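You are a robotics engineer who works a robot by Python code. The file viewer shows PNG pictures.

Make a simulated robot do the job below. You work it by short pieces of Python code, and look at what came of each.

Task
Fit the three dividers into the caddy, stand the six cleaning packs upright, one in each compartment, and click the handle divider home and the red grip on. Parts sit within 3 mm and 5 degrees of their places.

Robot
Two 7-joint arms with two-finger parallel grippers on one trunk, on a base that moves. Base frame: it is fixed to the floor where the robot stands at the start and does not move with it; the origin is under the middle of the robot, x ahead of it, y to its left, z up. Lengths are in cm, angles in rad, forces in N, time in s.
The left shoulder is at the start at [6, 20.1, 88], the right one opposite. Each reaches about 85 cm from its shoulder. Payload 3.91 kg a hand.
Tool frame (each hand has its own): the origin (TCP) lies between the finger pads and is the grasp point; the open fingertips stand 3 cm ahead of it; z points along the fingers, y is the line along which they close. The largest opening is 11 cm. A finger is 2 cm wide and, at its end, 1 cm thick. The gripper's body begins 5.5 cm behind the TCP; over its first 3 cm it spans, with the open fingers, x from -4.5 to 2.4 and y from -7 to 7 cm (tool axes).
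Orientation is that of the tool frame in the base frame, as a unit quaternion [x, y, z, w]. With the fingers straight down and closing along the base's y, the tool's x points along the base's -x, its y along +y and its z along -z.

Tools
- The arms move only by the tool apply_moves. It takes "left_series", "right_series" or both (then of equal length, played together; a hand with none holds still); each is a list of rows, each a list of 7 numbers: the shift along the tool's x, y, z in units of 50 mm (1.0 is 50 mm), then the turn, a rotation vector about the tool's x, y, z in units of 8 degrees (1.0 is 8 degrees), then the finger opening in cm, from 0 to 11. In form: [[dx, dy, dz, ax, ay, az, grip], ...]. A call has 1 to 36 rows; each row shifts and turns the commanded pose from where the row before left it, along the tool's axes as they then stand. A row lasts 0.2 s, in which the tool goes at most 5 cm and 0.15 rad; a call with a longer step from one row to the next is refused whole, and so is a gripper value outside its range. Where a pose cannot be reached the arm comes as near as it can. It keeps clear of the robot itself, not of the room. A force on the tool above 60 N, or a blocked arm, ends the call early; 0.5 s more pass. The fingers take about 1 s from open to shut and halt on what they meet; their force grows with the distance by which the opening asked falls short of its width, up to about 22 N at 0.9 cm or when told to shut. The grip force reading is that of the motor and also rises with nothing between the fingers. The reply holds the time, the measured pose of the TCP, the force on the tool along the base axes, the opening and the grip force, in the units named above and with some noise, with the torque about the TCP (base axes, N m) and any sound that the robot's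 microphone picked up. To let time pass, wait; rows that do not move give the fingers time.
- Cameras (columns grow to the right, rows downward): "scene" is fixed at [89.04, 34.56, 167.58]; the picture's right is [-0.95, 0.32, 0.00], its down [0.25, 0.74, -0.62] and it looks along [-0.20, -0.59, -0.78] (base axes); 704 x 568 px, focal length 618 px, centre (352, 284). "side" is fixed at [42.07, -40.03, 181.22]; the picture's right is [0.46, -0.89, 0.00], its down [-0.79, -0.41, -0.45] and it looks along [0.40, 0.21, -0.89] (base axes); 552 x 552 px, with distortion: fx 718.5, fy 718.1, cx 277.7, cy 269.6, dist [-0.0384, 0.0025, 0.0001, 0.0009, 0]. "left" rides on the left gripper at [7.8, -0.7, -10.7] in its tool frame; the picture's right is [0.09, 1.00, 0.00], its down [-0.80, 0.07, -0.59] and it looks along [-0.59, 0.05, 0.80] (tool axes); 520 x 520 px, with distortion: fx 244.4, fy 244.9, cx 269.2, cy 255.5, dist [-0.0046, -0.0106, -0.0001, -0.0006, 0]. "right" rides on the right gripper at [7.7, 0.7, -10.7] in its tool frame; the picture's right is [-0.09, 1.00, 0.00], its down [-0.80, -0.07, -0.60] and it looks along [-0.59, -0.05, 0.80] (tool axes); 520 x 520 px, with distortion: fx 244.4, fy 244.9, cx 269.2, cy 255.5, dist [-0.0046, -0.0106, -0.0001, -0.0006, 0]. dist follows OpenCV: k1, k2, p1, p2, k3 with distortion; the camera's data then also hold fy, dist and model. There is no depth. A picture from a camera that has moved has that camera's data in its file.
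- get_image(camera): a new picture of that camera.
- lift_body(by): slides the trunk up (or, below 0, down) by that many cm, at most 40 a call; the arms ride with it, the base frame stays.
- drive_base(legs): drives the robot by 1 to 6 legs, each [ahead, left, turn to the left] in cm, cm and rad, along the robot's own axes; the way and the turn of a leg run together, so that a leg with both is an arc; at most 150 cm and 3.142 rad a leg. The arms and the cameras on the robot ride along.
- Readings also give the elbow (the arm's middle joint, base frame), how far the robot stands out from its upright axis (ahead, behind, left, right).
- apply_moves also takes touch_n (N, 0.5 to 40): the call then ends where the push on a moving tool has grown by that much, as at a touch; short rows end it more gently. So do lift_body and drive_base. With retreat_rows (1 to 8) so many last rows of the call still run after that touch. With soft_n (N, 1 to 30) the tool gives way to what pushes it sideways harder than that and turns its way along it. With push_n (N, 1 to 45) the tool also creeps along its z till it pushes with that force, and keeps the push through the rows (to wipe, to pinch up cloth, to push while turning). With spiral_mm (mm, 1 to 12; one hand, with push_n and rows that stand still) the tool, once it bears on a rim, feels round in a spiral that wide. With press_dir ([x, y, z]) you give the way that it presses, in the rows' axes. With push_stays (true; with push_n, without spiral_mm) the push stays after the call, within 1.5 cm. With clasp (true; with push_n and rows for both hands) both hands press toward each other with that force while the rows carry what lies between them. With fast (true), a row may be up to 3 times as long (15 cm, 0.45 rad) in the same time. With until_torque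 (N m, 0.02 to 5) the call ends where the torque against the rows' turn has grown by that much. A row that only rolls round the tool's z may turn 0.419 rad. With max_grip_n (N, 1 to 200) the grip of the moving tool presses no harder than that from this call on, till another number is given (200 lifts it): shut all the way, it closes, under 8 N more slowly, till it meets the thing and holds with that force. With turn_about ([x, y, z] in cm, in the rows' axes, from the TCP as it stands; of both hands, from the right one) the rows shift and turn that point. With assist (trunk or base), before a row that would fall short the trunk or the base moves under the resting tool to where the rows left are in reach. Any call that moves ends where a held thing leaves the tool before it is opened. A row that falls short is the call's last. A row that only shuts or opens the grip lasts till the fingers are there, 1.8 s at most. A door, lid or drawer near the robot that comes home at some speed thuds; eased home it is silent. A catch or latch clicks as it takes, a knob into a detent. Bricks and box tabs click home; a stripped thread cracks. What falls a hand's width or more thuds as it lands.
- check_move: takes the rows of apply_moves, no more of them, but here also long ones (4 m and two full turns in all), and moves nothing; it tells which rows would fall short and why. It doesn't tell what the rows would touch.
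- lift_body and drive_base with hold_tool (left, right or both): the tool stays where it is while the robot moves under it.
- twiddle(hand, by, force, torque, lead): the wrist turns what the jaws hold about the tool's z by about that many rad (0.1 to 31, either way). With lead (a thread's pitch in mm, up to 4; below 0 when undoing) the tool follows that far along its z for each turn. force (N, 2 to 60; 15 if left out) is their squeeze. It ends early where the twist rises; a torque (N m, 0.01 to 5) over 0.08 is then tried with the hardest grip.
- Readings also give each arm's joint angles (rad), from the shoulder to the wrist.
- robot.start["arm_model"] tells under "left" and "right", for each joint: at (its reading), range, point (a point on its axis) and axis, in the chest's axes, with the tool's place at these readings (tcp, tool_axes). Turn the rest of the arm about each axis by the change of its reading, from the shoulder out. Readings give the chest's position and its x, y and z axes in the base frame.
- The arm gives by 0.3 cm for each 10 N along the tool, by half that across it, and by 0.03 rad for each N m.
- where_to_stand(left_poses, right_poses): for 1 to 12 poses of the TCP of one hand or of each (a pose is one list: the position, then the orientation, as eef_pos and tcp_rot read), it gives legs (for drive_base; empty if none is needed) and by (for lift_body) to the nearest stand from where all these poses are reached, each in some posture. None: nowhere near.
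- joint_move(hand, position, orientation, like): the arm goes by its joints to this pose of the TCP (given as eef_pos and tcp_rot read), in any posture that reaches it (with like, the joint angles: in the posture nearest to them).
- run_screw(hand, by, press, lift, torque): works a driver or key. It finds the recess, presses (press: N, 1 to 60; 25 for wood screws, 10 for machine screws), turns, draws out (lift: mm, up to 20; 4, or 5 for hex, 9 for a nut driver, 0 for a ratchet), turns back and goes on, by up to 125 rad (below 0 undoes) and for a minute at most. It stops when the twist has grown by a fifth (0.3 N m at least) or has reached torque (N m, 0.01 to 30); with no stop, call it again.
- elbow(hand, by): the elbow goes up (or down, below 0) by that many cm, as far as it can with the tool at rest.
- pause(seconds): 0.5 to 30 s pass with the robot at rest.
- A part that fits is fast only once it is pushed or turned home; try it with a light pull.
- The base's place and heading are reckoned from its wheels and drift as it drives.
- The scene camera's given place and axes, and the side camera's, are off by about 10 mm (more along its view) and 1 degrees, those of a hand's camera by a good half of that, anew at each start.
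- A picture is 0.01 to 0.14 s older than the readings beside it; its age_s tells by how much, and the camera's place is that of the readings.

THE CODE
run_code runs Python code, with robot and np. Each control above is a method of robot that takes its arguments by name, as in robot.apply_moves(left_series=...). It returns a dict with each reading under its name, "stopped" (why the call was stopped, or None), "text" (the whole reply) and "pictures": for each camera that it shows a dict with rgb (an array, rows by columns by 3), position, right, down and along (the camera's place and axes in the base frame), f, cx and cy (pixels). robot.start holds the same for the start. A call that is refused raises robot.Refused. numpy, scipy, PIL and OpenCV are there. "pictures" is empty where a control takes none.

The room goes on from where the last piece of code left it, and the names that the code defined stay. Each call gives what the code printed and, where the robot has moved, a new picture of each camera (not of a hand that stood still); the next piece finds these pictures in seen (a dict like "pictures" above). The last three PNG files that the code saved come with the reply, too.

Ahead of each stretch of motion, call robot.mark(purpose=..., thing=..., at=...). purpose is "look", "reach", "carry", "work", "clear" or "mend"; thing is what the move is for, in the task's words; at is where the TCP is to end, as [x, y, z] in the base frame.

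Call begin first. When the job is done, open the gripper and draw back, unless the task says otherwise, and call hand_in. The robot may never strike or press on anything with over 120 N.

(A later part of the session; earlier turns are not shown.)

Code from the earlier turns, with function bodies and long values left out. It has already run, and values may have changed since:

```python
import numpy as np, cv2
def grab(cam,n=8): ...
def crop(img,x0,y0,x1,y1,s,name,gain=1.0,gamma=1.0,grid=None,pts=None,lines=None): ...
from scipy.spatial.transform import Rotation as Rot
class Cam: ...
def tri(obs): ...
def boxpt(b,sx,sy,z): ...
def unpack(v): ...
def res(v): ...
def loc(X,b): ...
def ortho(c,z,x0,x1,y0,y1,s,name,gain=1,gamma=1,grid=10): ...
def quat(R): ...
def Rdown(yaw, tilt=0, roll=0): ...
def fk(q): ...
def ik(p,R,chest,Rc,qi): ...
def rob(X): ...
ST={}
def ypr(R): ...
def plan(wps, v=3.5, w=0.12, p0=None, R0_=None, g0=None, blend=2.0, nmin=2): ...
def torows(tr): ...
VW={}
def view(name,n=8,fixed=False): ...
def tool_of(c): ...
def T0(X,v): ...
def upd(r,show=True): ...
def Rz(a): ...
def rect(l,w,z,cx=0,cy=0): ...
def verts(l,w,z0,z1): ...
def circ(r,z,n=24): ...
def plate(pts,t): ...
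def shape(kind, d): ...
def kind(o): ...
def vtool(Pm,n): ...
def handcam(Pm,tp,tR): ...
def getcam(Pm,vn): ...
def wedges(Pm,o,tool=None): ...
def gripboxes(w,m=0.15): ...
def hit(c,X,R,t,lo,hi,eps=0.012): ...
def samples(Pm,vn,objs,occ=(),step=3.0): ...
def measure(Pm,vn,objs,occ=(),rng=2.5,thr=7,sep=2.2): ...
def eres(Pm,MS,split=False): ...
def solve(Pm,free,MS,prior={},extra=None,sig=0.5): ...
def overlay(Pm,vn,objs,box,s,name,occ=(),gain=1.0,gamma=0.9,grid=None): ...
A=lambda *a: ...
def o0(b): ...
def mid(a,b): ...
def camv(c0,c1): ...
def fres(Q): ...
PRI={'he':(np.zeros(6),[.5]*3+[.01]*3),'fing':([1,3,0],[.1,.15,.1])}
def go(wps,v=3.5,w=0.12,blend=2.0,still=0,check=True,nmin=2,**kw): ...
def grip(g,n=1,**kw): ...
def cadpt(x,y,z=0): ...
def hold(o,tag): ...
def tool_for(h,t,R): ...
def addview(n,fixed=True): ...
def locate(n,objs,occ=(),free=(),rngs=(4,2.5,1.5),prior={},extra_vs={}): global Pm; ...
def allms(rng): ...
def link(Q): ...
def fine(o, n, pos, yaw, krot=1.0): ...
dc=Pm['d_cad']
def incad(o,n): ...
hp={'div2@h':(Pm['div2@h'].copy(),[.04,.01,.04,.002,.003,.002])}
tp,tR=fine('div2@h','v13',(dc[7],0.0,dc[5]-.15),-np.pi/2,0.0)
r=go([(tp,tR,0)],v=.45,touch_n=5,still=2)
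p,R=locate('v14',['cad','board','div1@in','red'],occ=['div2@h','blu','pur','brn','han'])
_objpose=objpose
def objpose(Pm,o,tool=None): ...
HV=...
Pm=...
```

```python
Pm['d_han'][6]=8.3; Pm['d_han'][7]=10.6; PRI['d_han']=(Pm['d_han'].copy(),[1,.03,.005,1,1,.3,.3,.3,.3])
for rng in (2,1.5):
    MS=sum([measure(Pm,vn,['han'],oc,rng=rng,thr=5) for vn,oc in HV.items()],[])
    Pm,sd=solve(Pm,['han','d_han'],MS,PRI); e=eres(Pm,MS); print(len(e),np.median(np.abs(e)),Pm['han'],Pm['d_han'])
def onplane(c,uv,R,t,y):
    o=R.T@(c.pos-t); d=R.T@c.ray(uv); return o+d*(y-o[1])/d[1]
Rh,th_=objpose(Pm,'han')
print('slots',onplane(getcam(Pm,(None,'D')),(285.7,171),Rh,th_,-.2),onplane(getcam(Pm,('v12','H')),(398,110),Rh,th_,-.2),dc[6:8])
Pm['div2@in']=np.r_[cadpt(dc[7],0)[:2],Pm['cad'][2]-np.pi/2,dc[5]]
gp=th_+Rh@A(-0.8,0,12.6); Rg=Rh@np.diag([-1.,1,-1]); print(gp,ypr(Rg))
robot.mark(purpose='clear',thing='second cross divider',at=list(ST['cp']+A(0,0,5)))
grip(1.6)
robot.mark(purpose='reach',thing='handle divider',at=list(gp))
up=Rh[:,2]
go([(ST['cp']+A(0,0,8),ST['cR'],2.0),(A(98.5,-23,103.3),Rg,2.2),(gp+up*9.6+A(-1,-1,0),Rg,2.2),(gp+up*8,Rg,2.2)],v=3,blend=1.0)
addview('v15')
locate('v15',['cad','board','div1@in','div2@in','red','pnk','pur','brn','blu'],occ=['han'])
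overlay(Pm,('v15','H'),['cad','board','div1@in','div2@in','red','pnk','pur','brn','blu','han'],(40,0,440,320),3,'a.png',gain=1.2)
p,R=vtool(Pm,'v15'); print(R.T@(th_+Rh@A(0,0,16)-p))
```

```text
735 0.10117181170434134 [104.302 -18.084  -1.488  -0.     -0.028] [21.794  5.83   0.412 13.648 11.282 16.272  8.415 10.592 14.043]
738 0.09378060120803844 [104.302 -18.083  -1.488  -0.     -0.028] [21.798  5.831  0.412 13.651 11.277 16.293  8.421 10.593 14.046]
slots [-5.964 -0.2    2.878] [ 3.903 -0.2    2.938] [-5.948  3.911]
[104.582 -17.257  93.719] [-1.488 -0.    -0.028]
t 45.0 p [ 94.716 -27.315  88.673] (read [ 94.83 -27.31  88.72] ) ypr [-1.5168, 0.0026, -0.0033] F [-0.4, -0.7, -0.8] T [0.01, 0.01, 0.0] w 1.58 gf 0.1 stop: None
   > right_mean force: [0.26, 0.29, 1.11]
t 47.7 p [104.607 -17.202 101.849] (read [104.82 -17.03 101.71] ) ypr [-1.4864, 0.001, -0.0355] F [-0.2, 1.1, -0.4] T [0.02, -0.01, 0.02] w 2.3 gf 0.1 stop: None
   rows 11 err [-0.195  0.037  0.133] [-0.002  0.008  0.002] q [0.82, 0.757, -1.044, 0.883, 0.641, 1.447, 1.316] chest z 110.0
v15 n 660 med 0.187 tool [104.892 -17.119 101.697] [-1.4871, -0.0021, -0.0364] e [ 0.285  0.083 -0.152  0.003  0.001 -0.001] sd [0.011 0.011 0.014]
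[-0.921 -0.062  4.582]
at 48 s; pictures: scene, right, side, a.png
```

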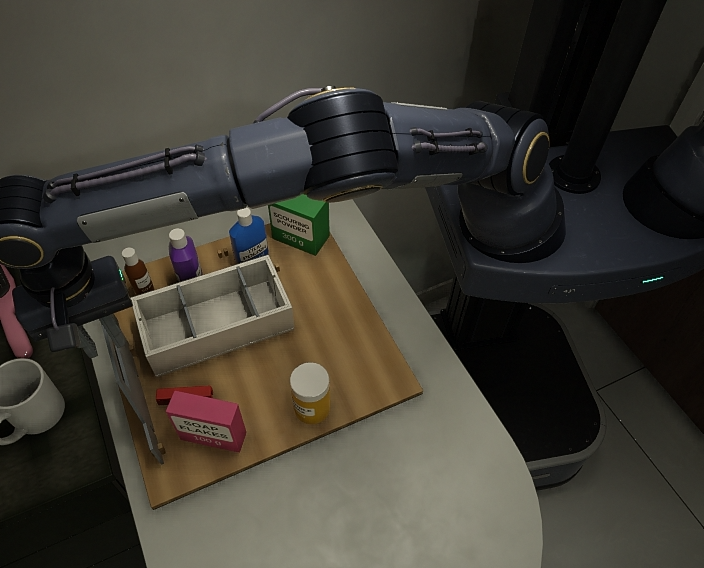

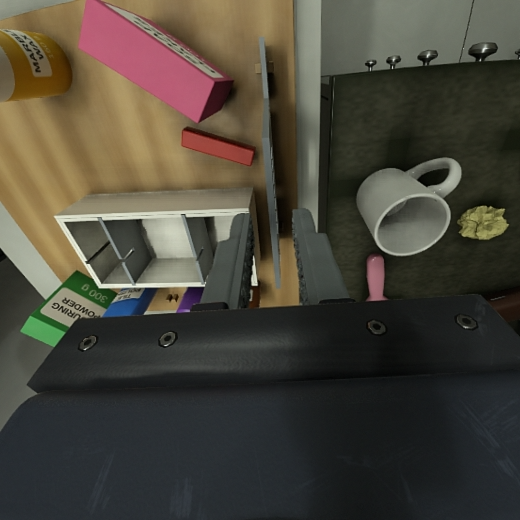

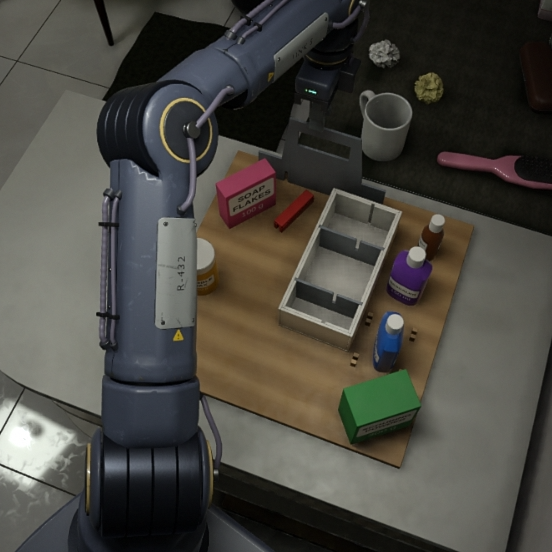

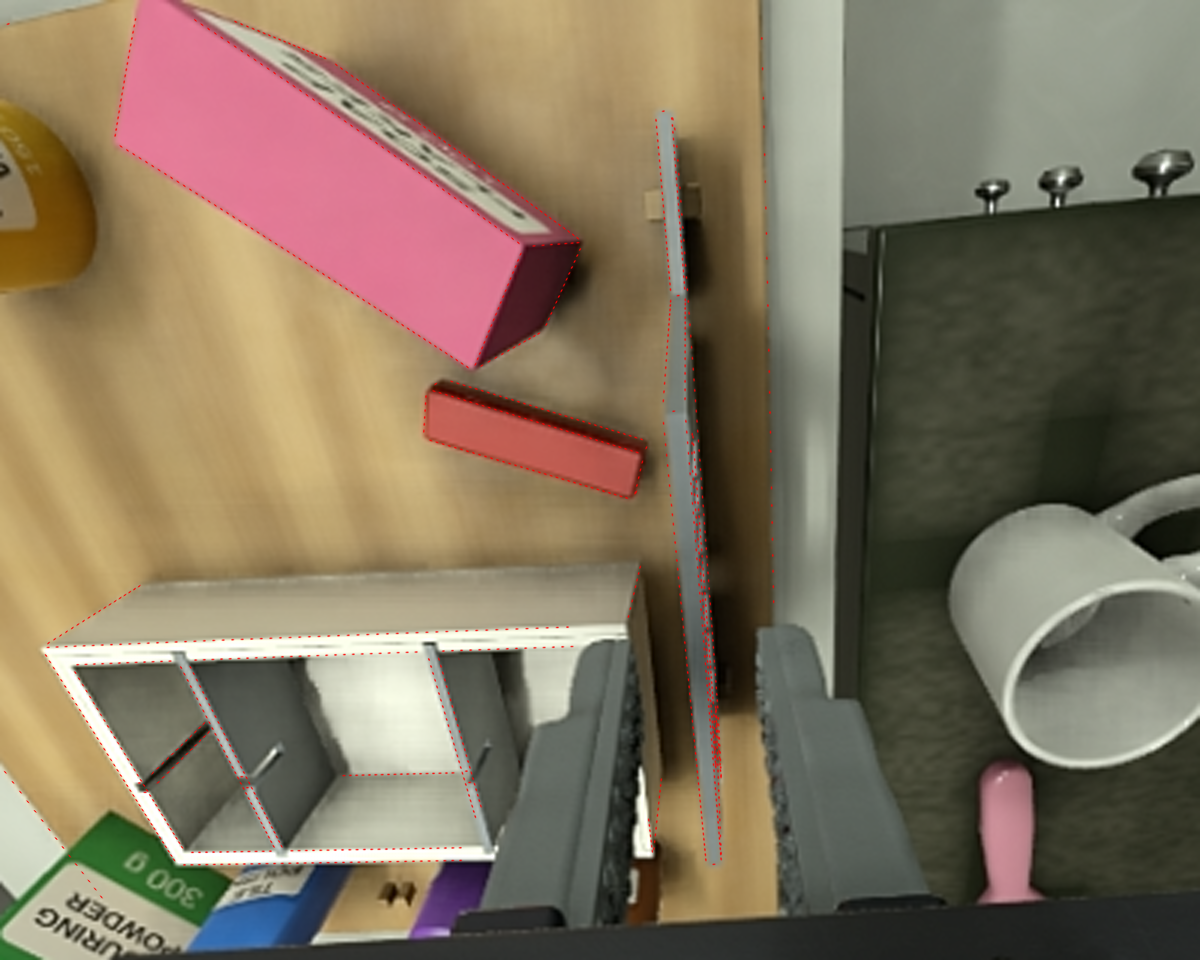

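```python
Rg2=Rdown(-1.489,0,-0.022)
r=go([(gp+A(-.08,-.05,0),Rg2,1.6)],v=1.6)
addview('v16',fixed=False)
p,R=locate('v16',['cad','board','div1@in','div2@in','red','pnk','han'])
rel=R.T@(th_+Rh@A(0,0,12.6)-p); print(rel)
assert not r['stopped'] and abs(rel[1])<.25
grip(0,n=2)
addview('v17')
ST['p'],ST['R']=locate('v17',['cad','board','div1@in','div2@in','red','pnk'],occ=['han'])
h=hold('han','h'); print(h); h[1]=0; h[3]=-.001; h[5]=0
hp={'han@h':(Pm['han@h'].copy(),[.04,.02,.04,.003,.002,.003])}
locate('v17',['cad','board','div1@in','div2@in','red','pnk','han@h'],free=['han@h'],prior=hp,rngs=(2,1.5))
tp,tR=tool_for('han@h',cadpt(0,dc[8],dc[2]+.6),Rz(Pm['cad'][2])); print(tp,ypr(tR))
overlay(Pm,('v17','H'),['cad','board','div1@in','div2@in','red','pnk','han@h'],(40,0,440,320),3,'a.png',gain=1.2)
WP=[(ST['cp']+up*12.5,ST['cR'],0),(np.r_[tp[:2],105.2],tR,0),(tp,tR,0)]
tr=go(WP,v=2.6,blend=1.2,check='only')
for p,R,g in tr:
    Ro,to=objpose(Pm,'han@h',(p,R)); print(to+Ro@A(-10.9,0,0),to+Ro@A(10.9,0,0))
```

```text
t 49.6 p [104.36  -17.261  93.804] (read [104.44 -17.23  93.67] ) ypr [-1.4895, 0.0023, -0.0312] F [0.7, 0.2, -0.7] T [0.04, 0.01, 0.02] w 1.56 gf 0.1 stop: None
   rows 8 err [-0.142  0.046  0.086] [-0.003  0.009 -0.   ] q [0.827, 0.859, -1.021, 0.988, 0.71, 1.278, 1.265] chest z 110.04
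v16 n 614 med 0.204 tool [104.517 -17.167  93.632] [-1.488, 0.0027, -0.0315] e [ 0.157  0.095 -0.173 -0.     0.     0.002] sd [0.003 0.005 0.008]
[-0.896  0.054 -0.087]
t 50.6 p [104.382 -17.199  93.716] (read [104.41 -17.21  93.65] ) ypr [-1.4893, 0.0073, -0.024] F [0.6, -0.2, -0.1] T [0.03, 0.0, 0.0] w 0.39 gf 21.8 stop: None
   > right_mean force: [0.28, 0.16, 0.0]
v17 n 513 med 0.23 tool [104.502 -17.145  93.599] [-1.4877, 0.0065, -0.0257] e [ 0.12   0.053 -0.117  0.001  0.002  0.002] sd [0.006 0.006 0.011]
[-0.836  0.044 12.484  0.002  0.007  0.   ]
v17 n 628 med 0.202 tool [104.502 -17.145  93.598] [-1.4877, 0.0065, -0.0258] e [ 0.12   0.053 -0.119  0.001  0.002  0.002] sd [0.006 0.006 0.01 ]
   han@h [-0.836  0.007 12.487 -0.     0.006 -0.   ] [0.017 0.011 0.032 0.001 0.001 0.001]
[ 90.036 -28.796 100.591] [ 0.053  0.006 -0.   ]
22 every row is in reach
[103.412  -7.299  81.304] [105.196 -29.025  81.165]
[103.435  -7.297  82.146] [105.219 -29.023  82.006]
[103.481  -7.293  83.829] [105.265 -29.02   83.69 ]
[103.551  -7.287  86.354] [105.334 -29.014  86.215]
[103.62   -7.282  88.879] [105.404 -29.008  88.74 ]
[103.68   -7.28   91.394] [105.474 -29.006  91.254]
[103.253  -7.488  93.368] [105.585 -29.162  93.224]
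[101.377  -8.382  93.721] [105.809 -29.727  93.563]
[99.156 -9.569 93.655] [106.035 -30.255  93.486]
[ 96.974 -10.886  93.582] [106.213 -30.63   93.404]
[ 94.851 -12.322  93.506] [106.324 -30.858  93.326]
[ 92.801 -13.872  93.428] [106.352 -30.947  93.25 ]
[ 90.835 -15.525  93.348] [106.281 -30.908  93.177]
[ 88.967 -17.271  93.266] [106.097 -30.753  93.106]
[ 87.206 -19.098  93.182] [105.788 -30.497  93.038]
[ 85.56  -20.994  93.096] [105.342 -30.153  92.972]
[ 84.037 -22.943  93.008] [104.75  -29.74   92.908]
[ 82.642 -24.933  92.918] [104.005 -29.274  92.846]
[ 81.38  -26.944  92.825] [103.104 -28.774  92.784]
[ 80.373 -28.737  92.456] [102.169 -28.316  92.446]
[ 80.074 -29.307  90.616] [101.845 -28.17   90.616]
[ 80.066 -29.323  88.951] [101.835 -28.166  88.951]
[ 80.066 -29.324  88.11 ] [101.835 -28.166  88.11 ]
at 51 s; pictures: scene, right, side, a.png
```

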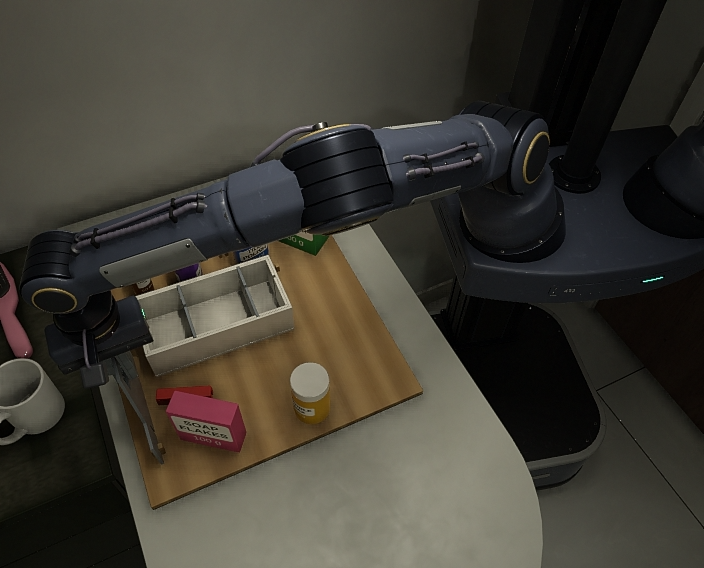

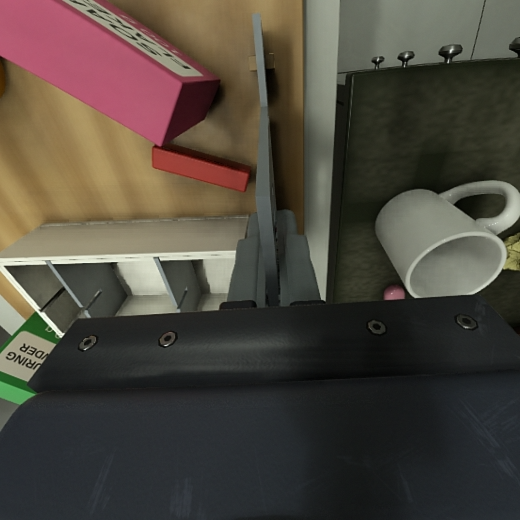

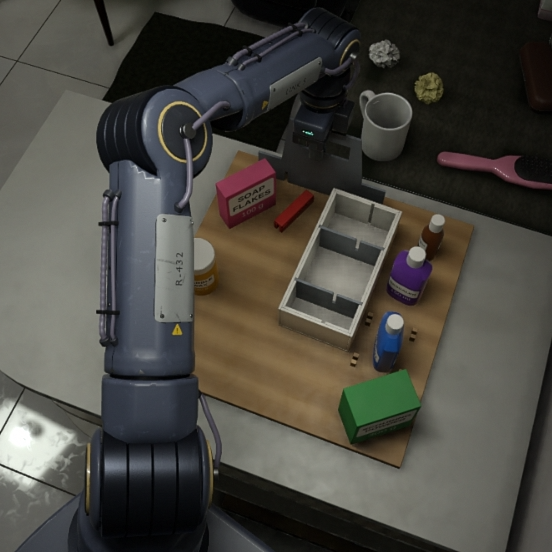

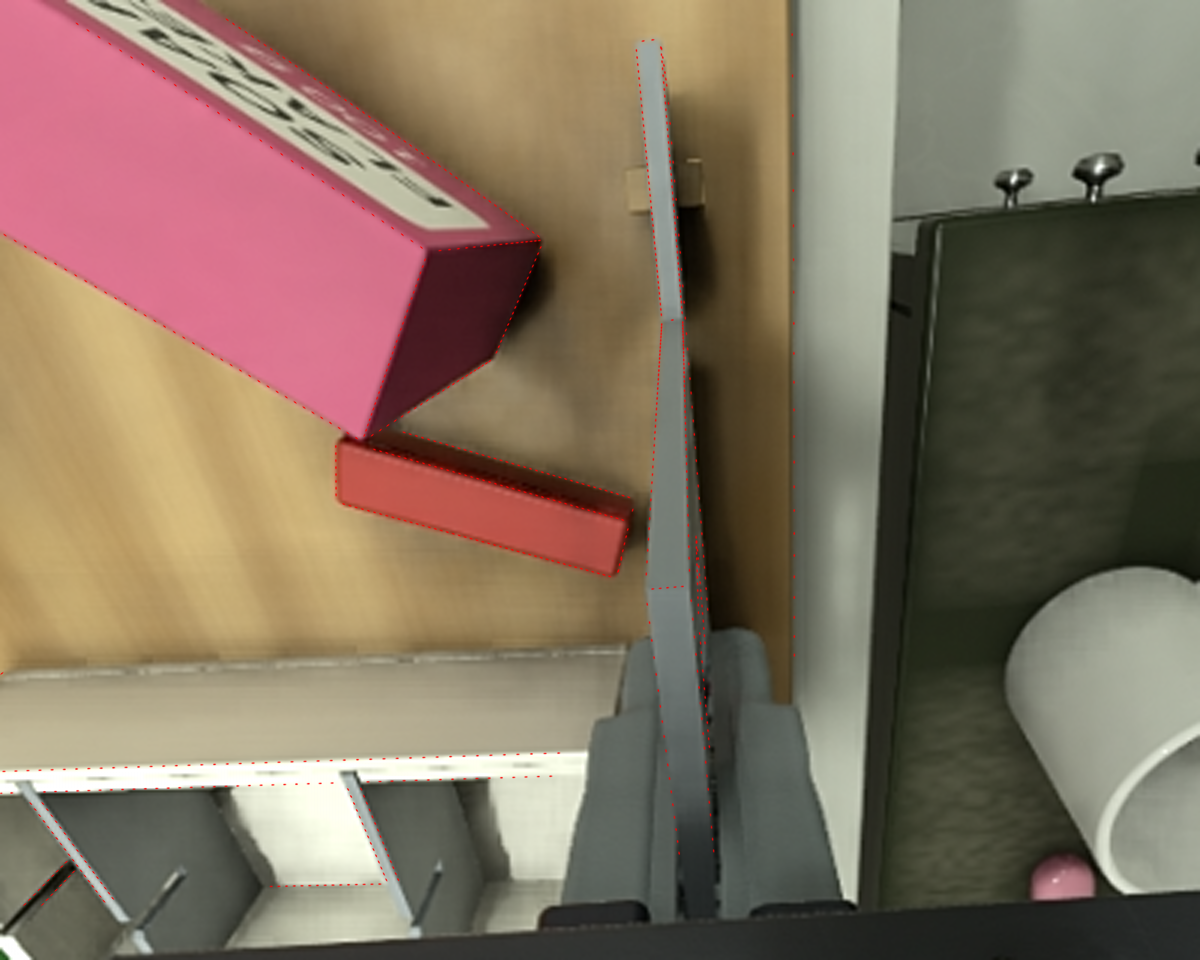

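```python
robot.mark(purpose='carry',thing='handle divider',at=list(tp-A(0,0,6.2)))
WP=[(ST['cp']+up*12.5,ST['cR'],0),(np.r_[tp[:2],103.6],tR,0),(tp+A(0,0,.1),tR,0)]
go(WP,v=2.2,w=.11,blend=1.0)
addview('v18')
ENV=['cad','board','div1@in','div2@in','red','pnk','grn','blu','pur','brn']
locate('v18',ENV,occ=['han@h'])
print(incad('han@h','v18'))
hp={'han@h':(Pm['han@h'].copy(),[.05,.02,.05,.003,.004,.003])}
locate('v18',ENV+['han@h'],free=['han@h'],prior=hp,rngs=(1.5,1.5),extra_vs={('v18','S'):(['han@h'],['cad']),('v18','D'):(['han@h'],['cad'])})
print(incad('han@h','v18'),dc[8])
overlay(Pm,('v18','S'),['cad','div1@in','div2@in','han@h'],(110,190,305,385),6,'a.png',gain=1.3)
overlay(Pm,('v18','D'),['cad','div1@in','div2@in','han@h'],(270,160,420,350),6,'b.png',gain=1.3)
overlay(Pm,('v18','H'),['cad','div1@in','div2@in','han@h'],(170,0,370,260),5,'c.png')
```

```text
t 55.8 p [ 90.022 -28.755 100.698] (read [ 90.17 -28.73 100.8 ] ) ypr [0.048, 0.0005, -0.0063] F [-0.1, -0.4, -0.5] T [0.01, 0.03, -0.04] w 0.39 gf 21.9 stop: None
   rows 24 err [-0.014  0.041  0.007] [-0.006  0.006 -0.005] q [0.752, 0.248, -0.918, 1.672, 0.251, 0.972, -0.377] chest z 110.07
v18 n 811 med 0.158 tool [ 90.119 -28.75  100.719] [0.049, -0.0004, -0.0069] e [ 0.097  0.005  0.02  -0.001  0.001  0.001] sd [0.009 0.009 0.007]
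(array([-0.   , -1.146,  7.108]), array([-0.004,  0.007, -0.007]))
v18 n 1133 med 0.156 tool [ 90.119 -28.753 100.716] [0.049, -0.0003, -0.0067] e [ 0.096  0.001  0.018 -0.     0.001  0.001] sd [0.008 0.007 0.006]
   han@h [-0.844  0.009 12.522 -0.     0.007 -0.001] [0.015 0.009 0.016 0.    0.001 0.001]
(array([ 0.008, -1.146,  7.071]), array([-0.003,  0.007, -0.006])) -1.1026607306631477
at 56 s; pictures: scene, right, side, a.png, b.png, c.png
```

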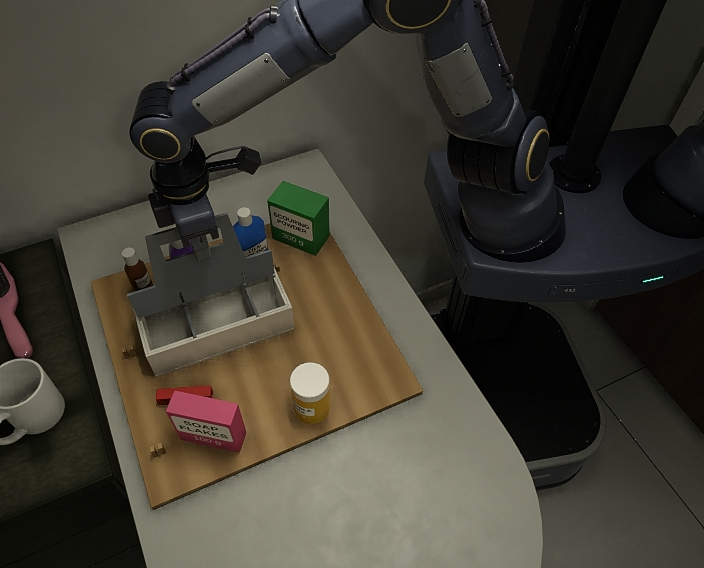

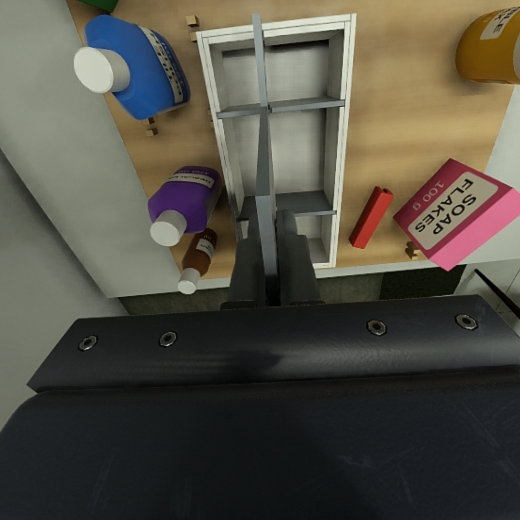

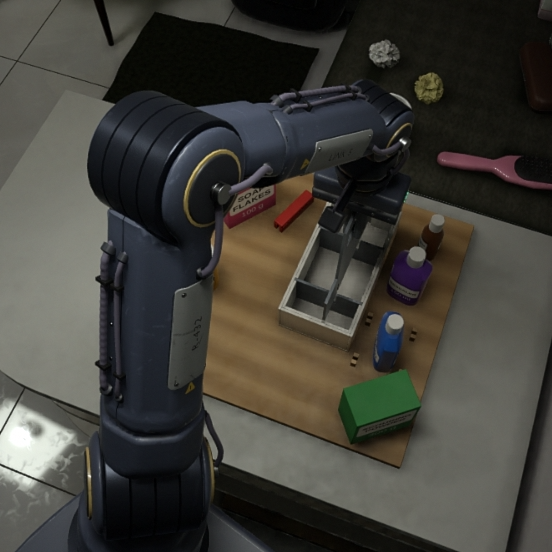

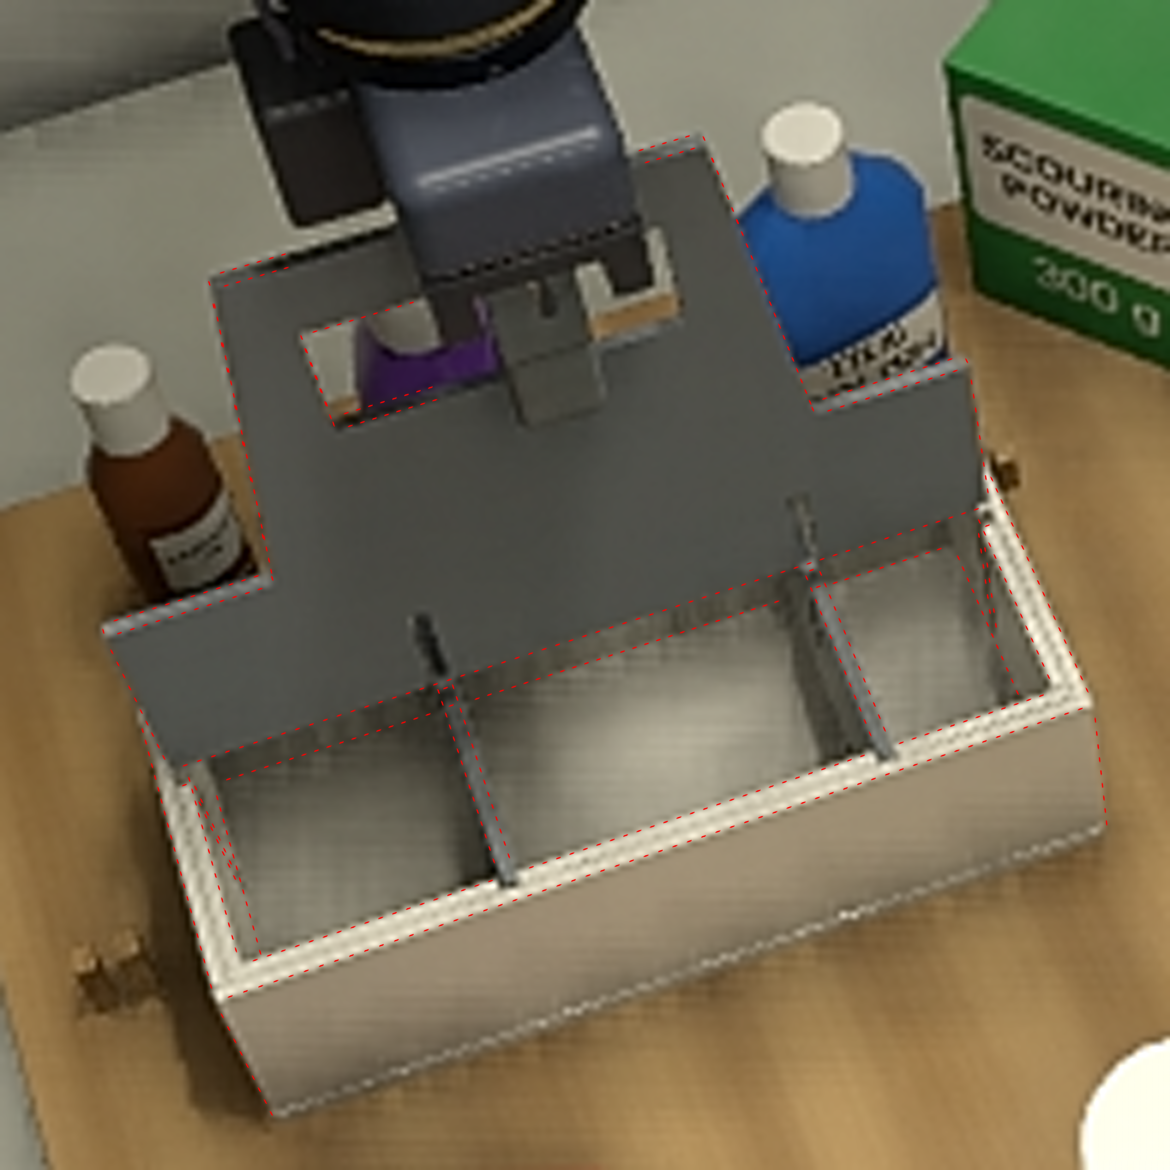

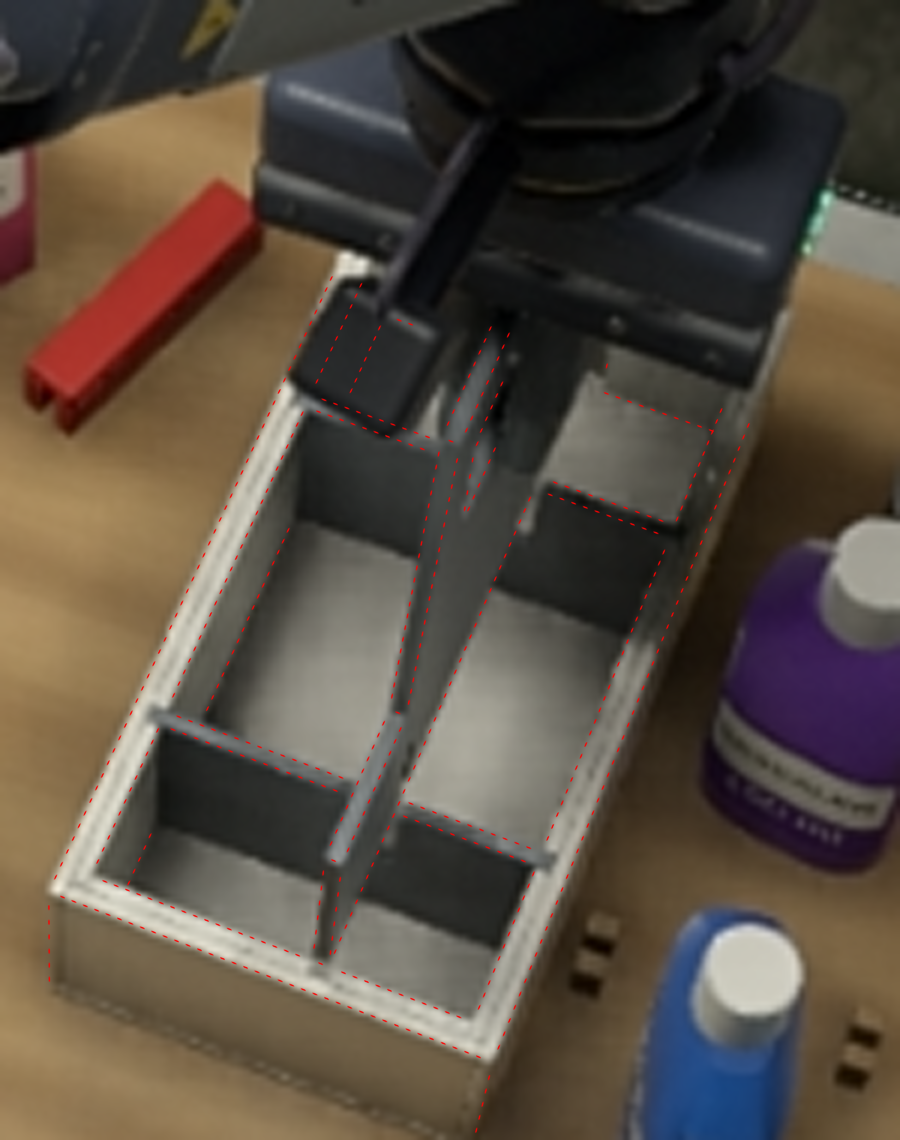

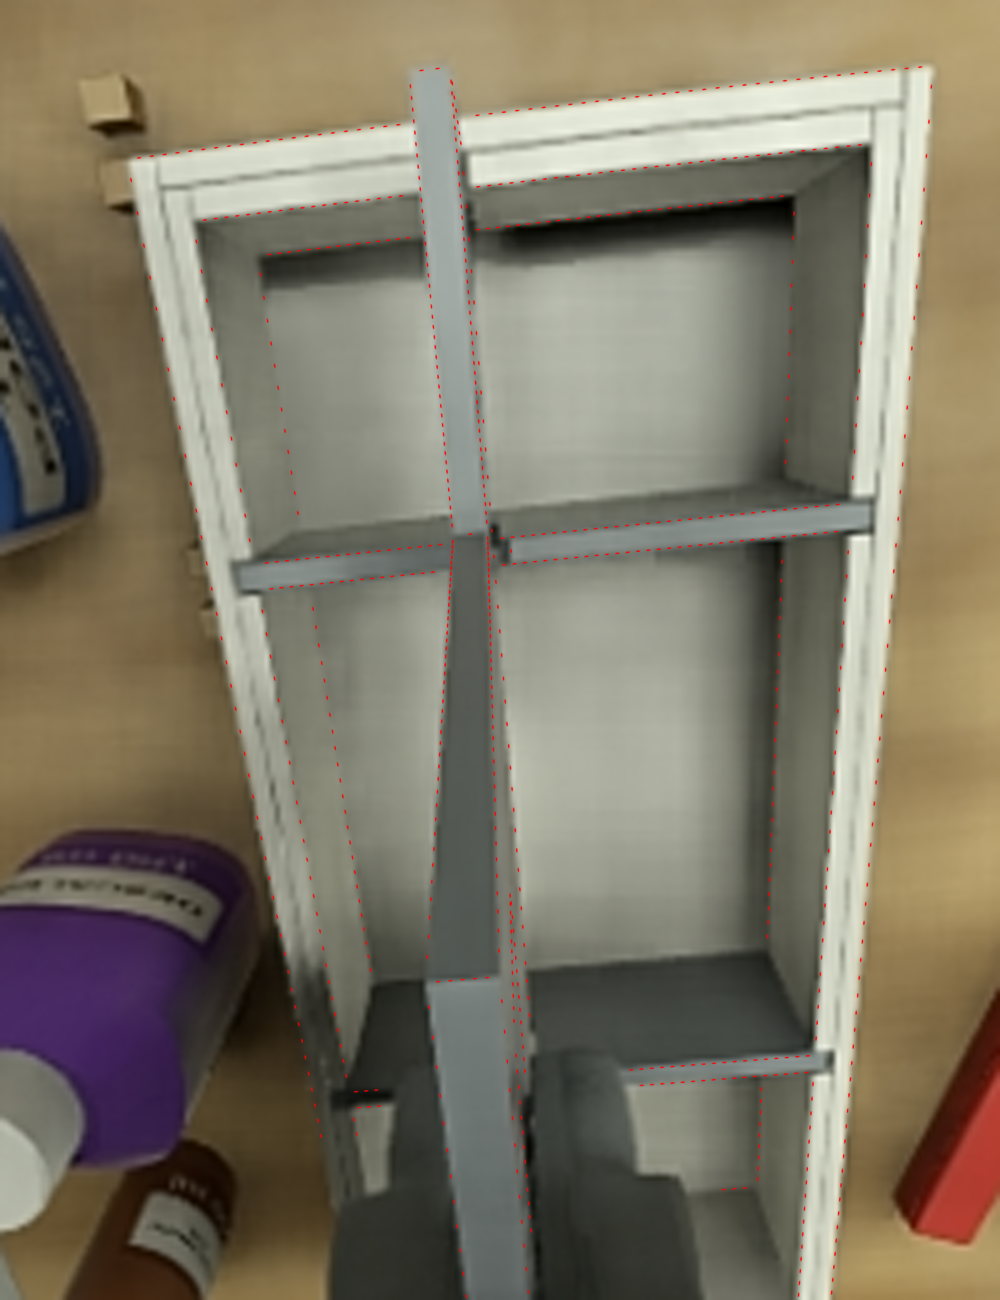

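```python
tp,tR=fine('han@h','v18',(0,-1.09,dc[2]+.2),0,0.7); print(tp,ypr(tR))
r=go([(tp,tR,0),(tp-A(0,0,1.0),tR,0)],v=.22,blend=0,touch_n=3)
addview('v19')
locate('v19',ENV,occ=['han@h'])
print(incad('han@h','v19'))
overlay(Pm,('v19','S'),['cad','div1@in','div2@in','han@h'],(110,190,305,385),6,'a.png',gain=1.3)
overlay(Pm,('v19','H'),['cad','div1@in','div2@in','han@h'],(200,0,340,140),8,'c.png')
```

```text
[ 89.966 -28.802 100.203] [0.055 0.011 0.004]
t 57.6 p [ 90.018 -28.738 100.067] (read [ 89.98 -28.64 100.  ] ) ypr [0.0573, 0.0086, -0.0007] F [0.2, -0.2, -0.3] T [0.03, 0.01, -0.01] w 0.39 gf 21.8 stop: stopped in row 7 (right hand): the force on the tool changed by as much as was asked; the commanded pose now lies on the row's line, as far along as the tool got
   > stopped in row 7 (right hand): the force on the tool changed by as much as was asked; the commanded pose now lies on the row's line, as far along as the tool got
   rows 9 err [0.052 0.063 0.865] [-0.005  0.003  0.002] q [0.768, 0.255, -0.908, 1.688, 0.274, 0.946, -0.405] chest z 110.07
v19 n 790 med 0.166 tool [ 90.022 -28.714 100.012] [0.0574, 0.0069, 0.0002] e [ 0.004  0.024 -0.055  0.001  0.002  0.   ] sd [0.008 0.008 0.007]
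(array([ 0.004, -1.008,  6.373]), array([ 0.005, -0.   ,  0.001]))
at 58 s; pictures: scene, right, side, a.png, c.png
```

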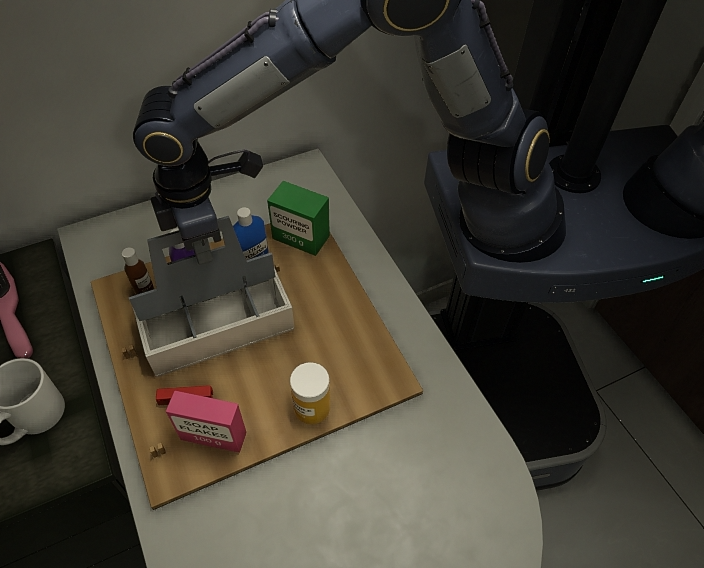

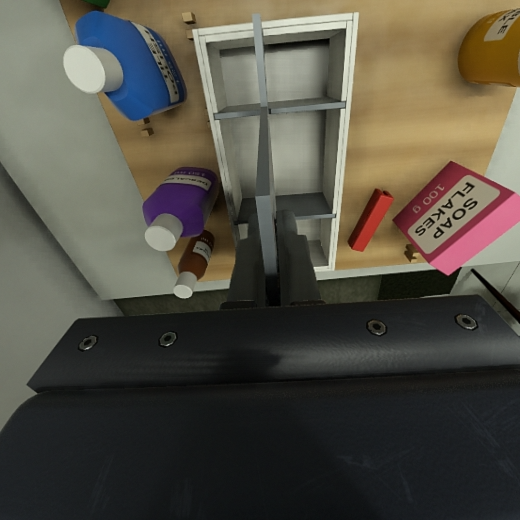

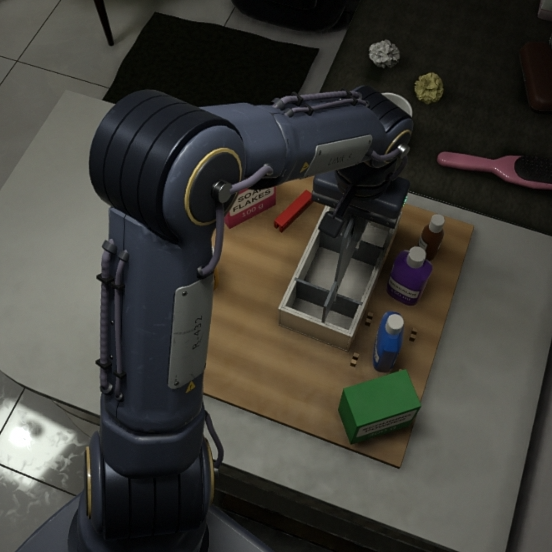

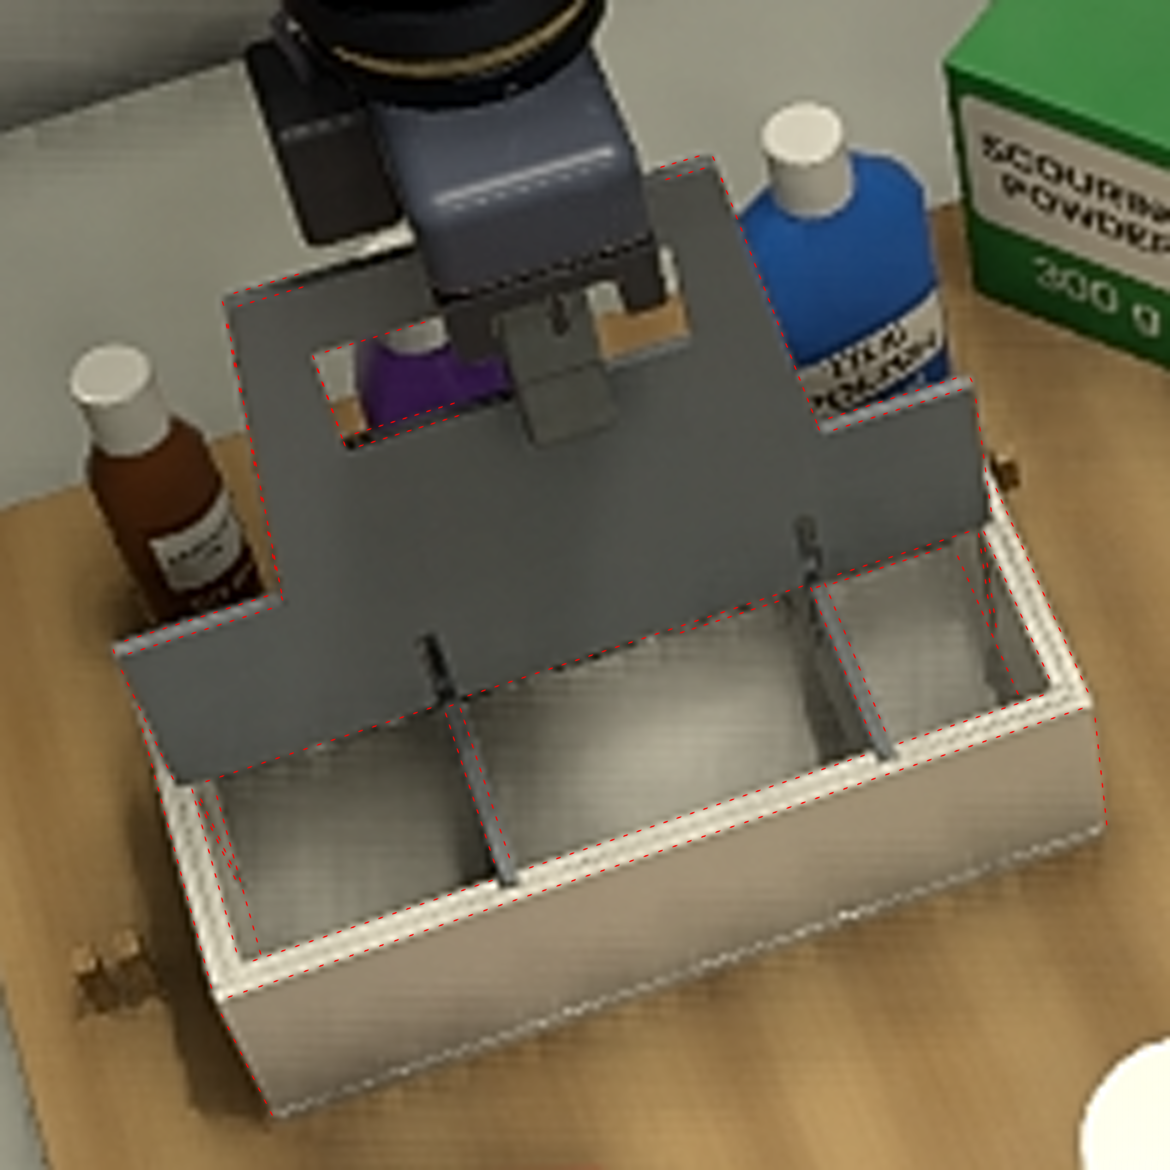

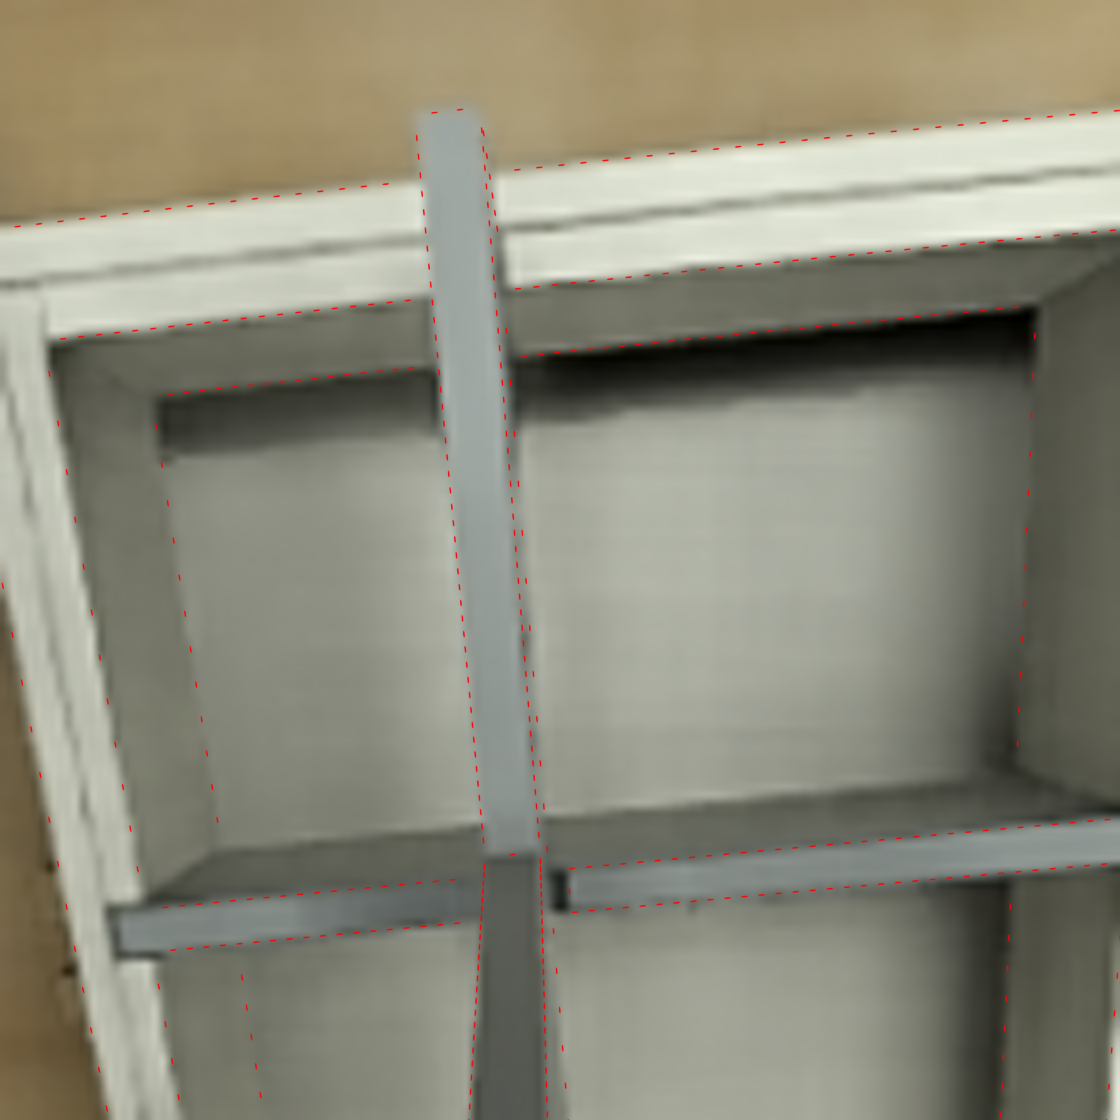

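```python
ST['cp']=np.r_[tp[:2],100.0]; ST['cR']=tR
ey=Rz(Pm['cad'][2])[:,1]
tR=Rz(-.004)@tR; tp=ST['cp']-ey*.09-A(0,0,.05)
r=go([(tp,tR,0),(tp-A(0,0,.7),tR,0)],v=.1,blend=0,touch_n=4)
addview('v20')
p,R=locate('v20',ENV,occ=['han@h'])
if r['stopped']: ST['cp']=np.r_[tp[:2],p[2]]; ST['cR']=tR; VW['v20'].cp=ST['cp'].copy(); VW['v20'].cR=tR
print(incad('han@h','v20'))
overlay(Pm,('v20','S'),['cad','div1@in','div2@in','han@h'],(110,190,305,385),6,'a.png',gain=1.3)
overlay(Pm,('v20','H'),['cad','div1@in','div2@in','han@h'],(200,0,340,140),8,'c.png')
```

```text
t 59.9 p [ 89.943 -28.734  99.322] (read [ 90.01 -28.72  99.42] ) ypr [0.0498, 0.0093, 0.0005] F [-0.1, 0.2, -0.4] T [-0.02, -0.04, 0.01] w 0.39 gf 21.9 stop: None
   rows 11 err [-0.028  0.158  0.072] [-0.004  0.002 -0.001] q [0.782, 0.271, -0.902, 1.696, 0.291, 0.929, -0.414] chest z 110.07
v20 n 779 med 0.172 tool [ 89.955 -28.799  99.28 ] [0.0497, 0.007, 0.0004] e [ 0.012 -0.065 -0.043 -0.     0.002 -0.   ] sd [0.008 0.008 0.006]
(array([-0.066, -1.094,  5.64 ]), array([-0.002, -0.   ,  0.001]))
at 60 s; pictures: scene, right, side, a.png, c.png
```

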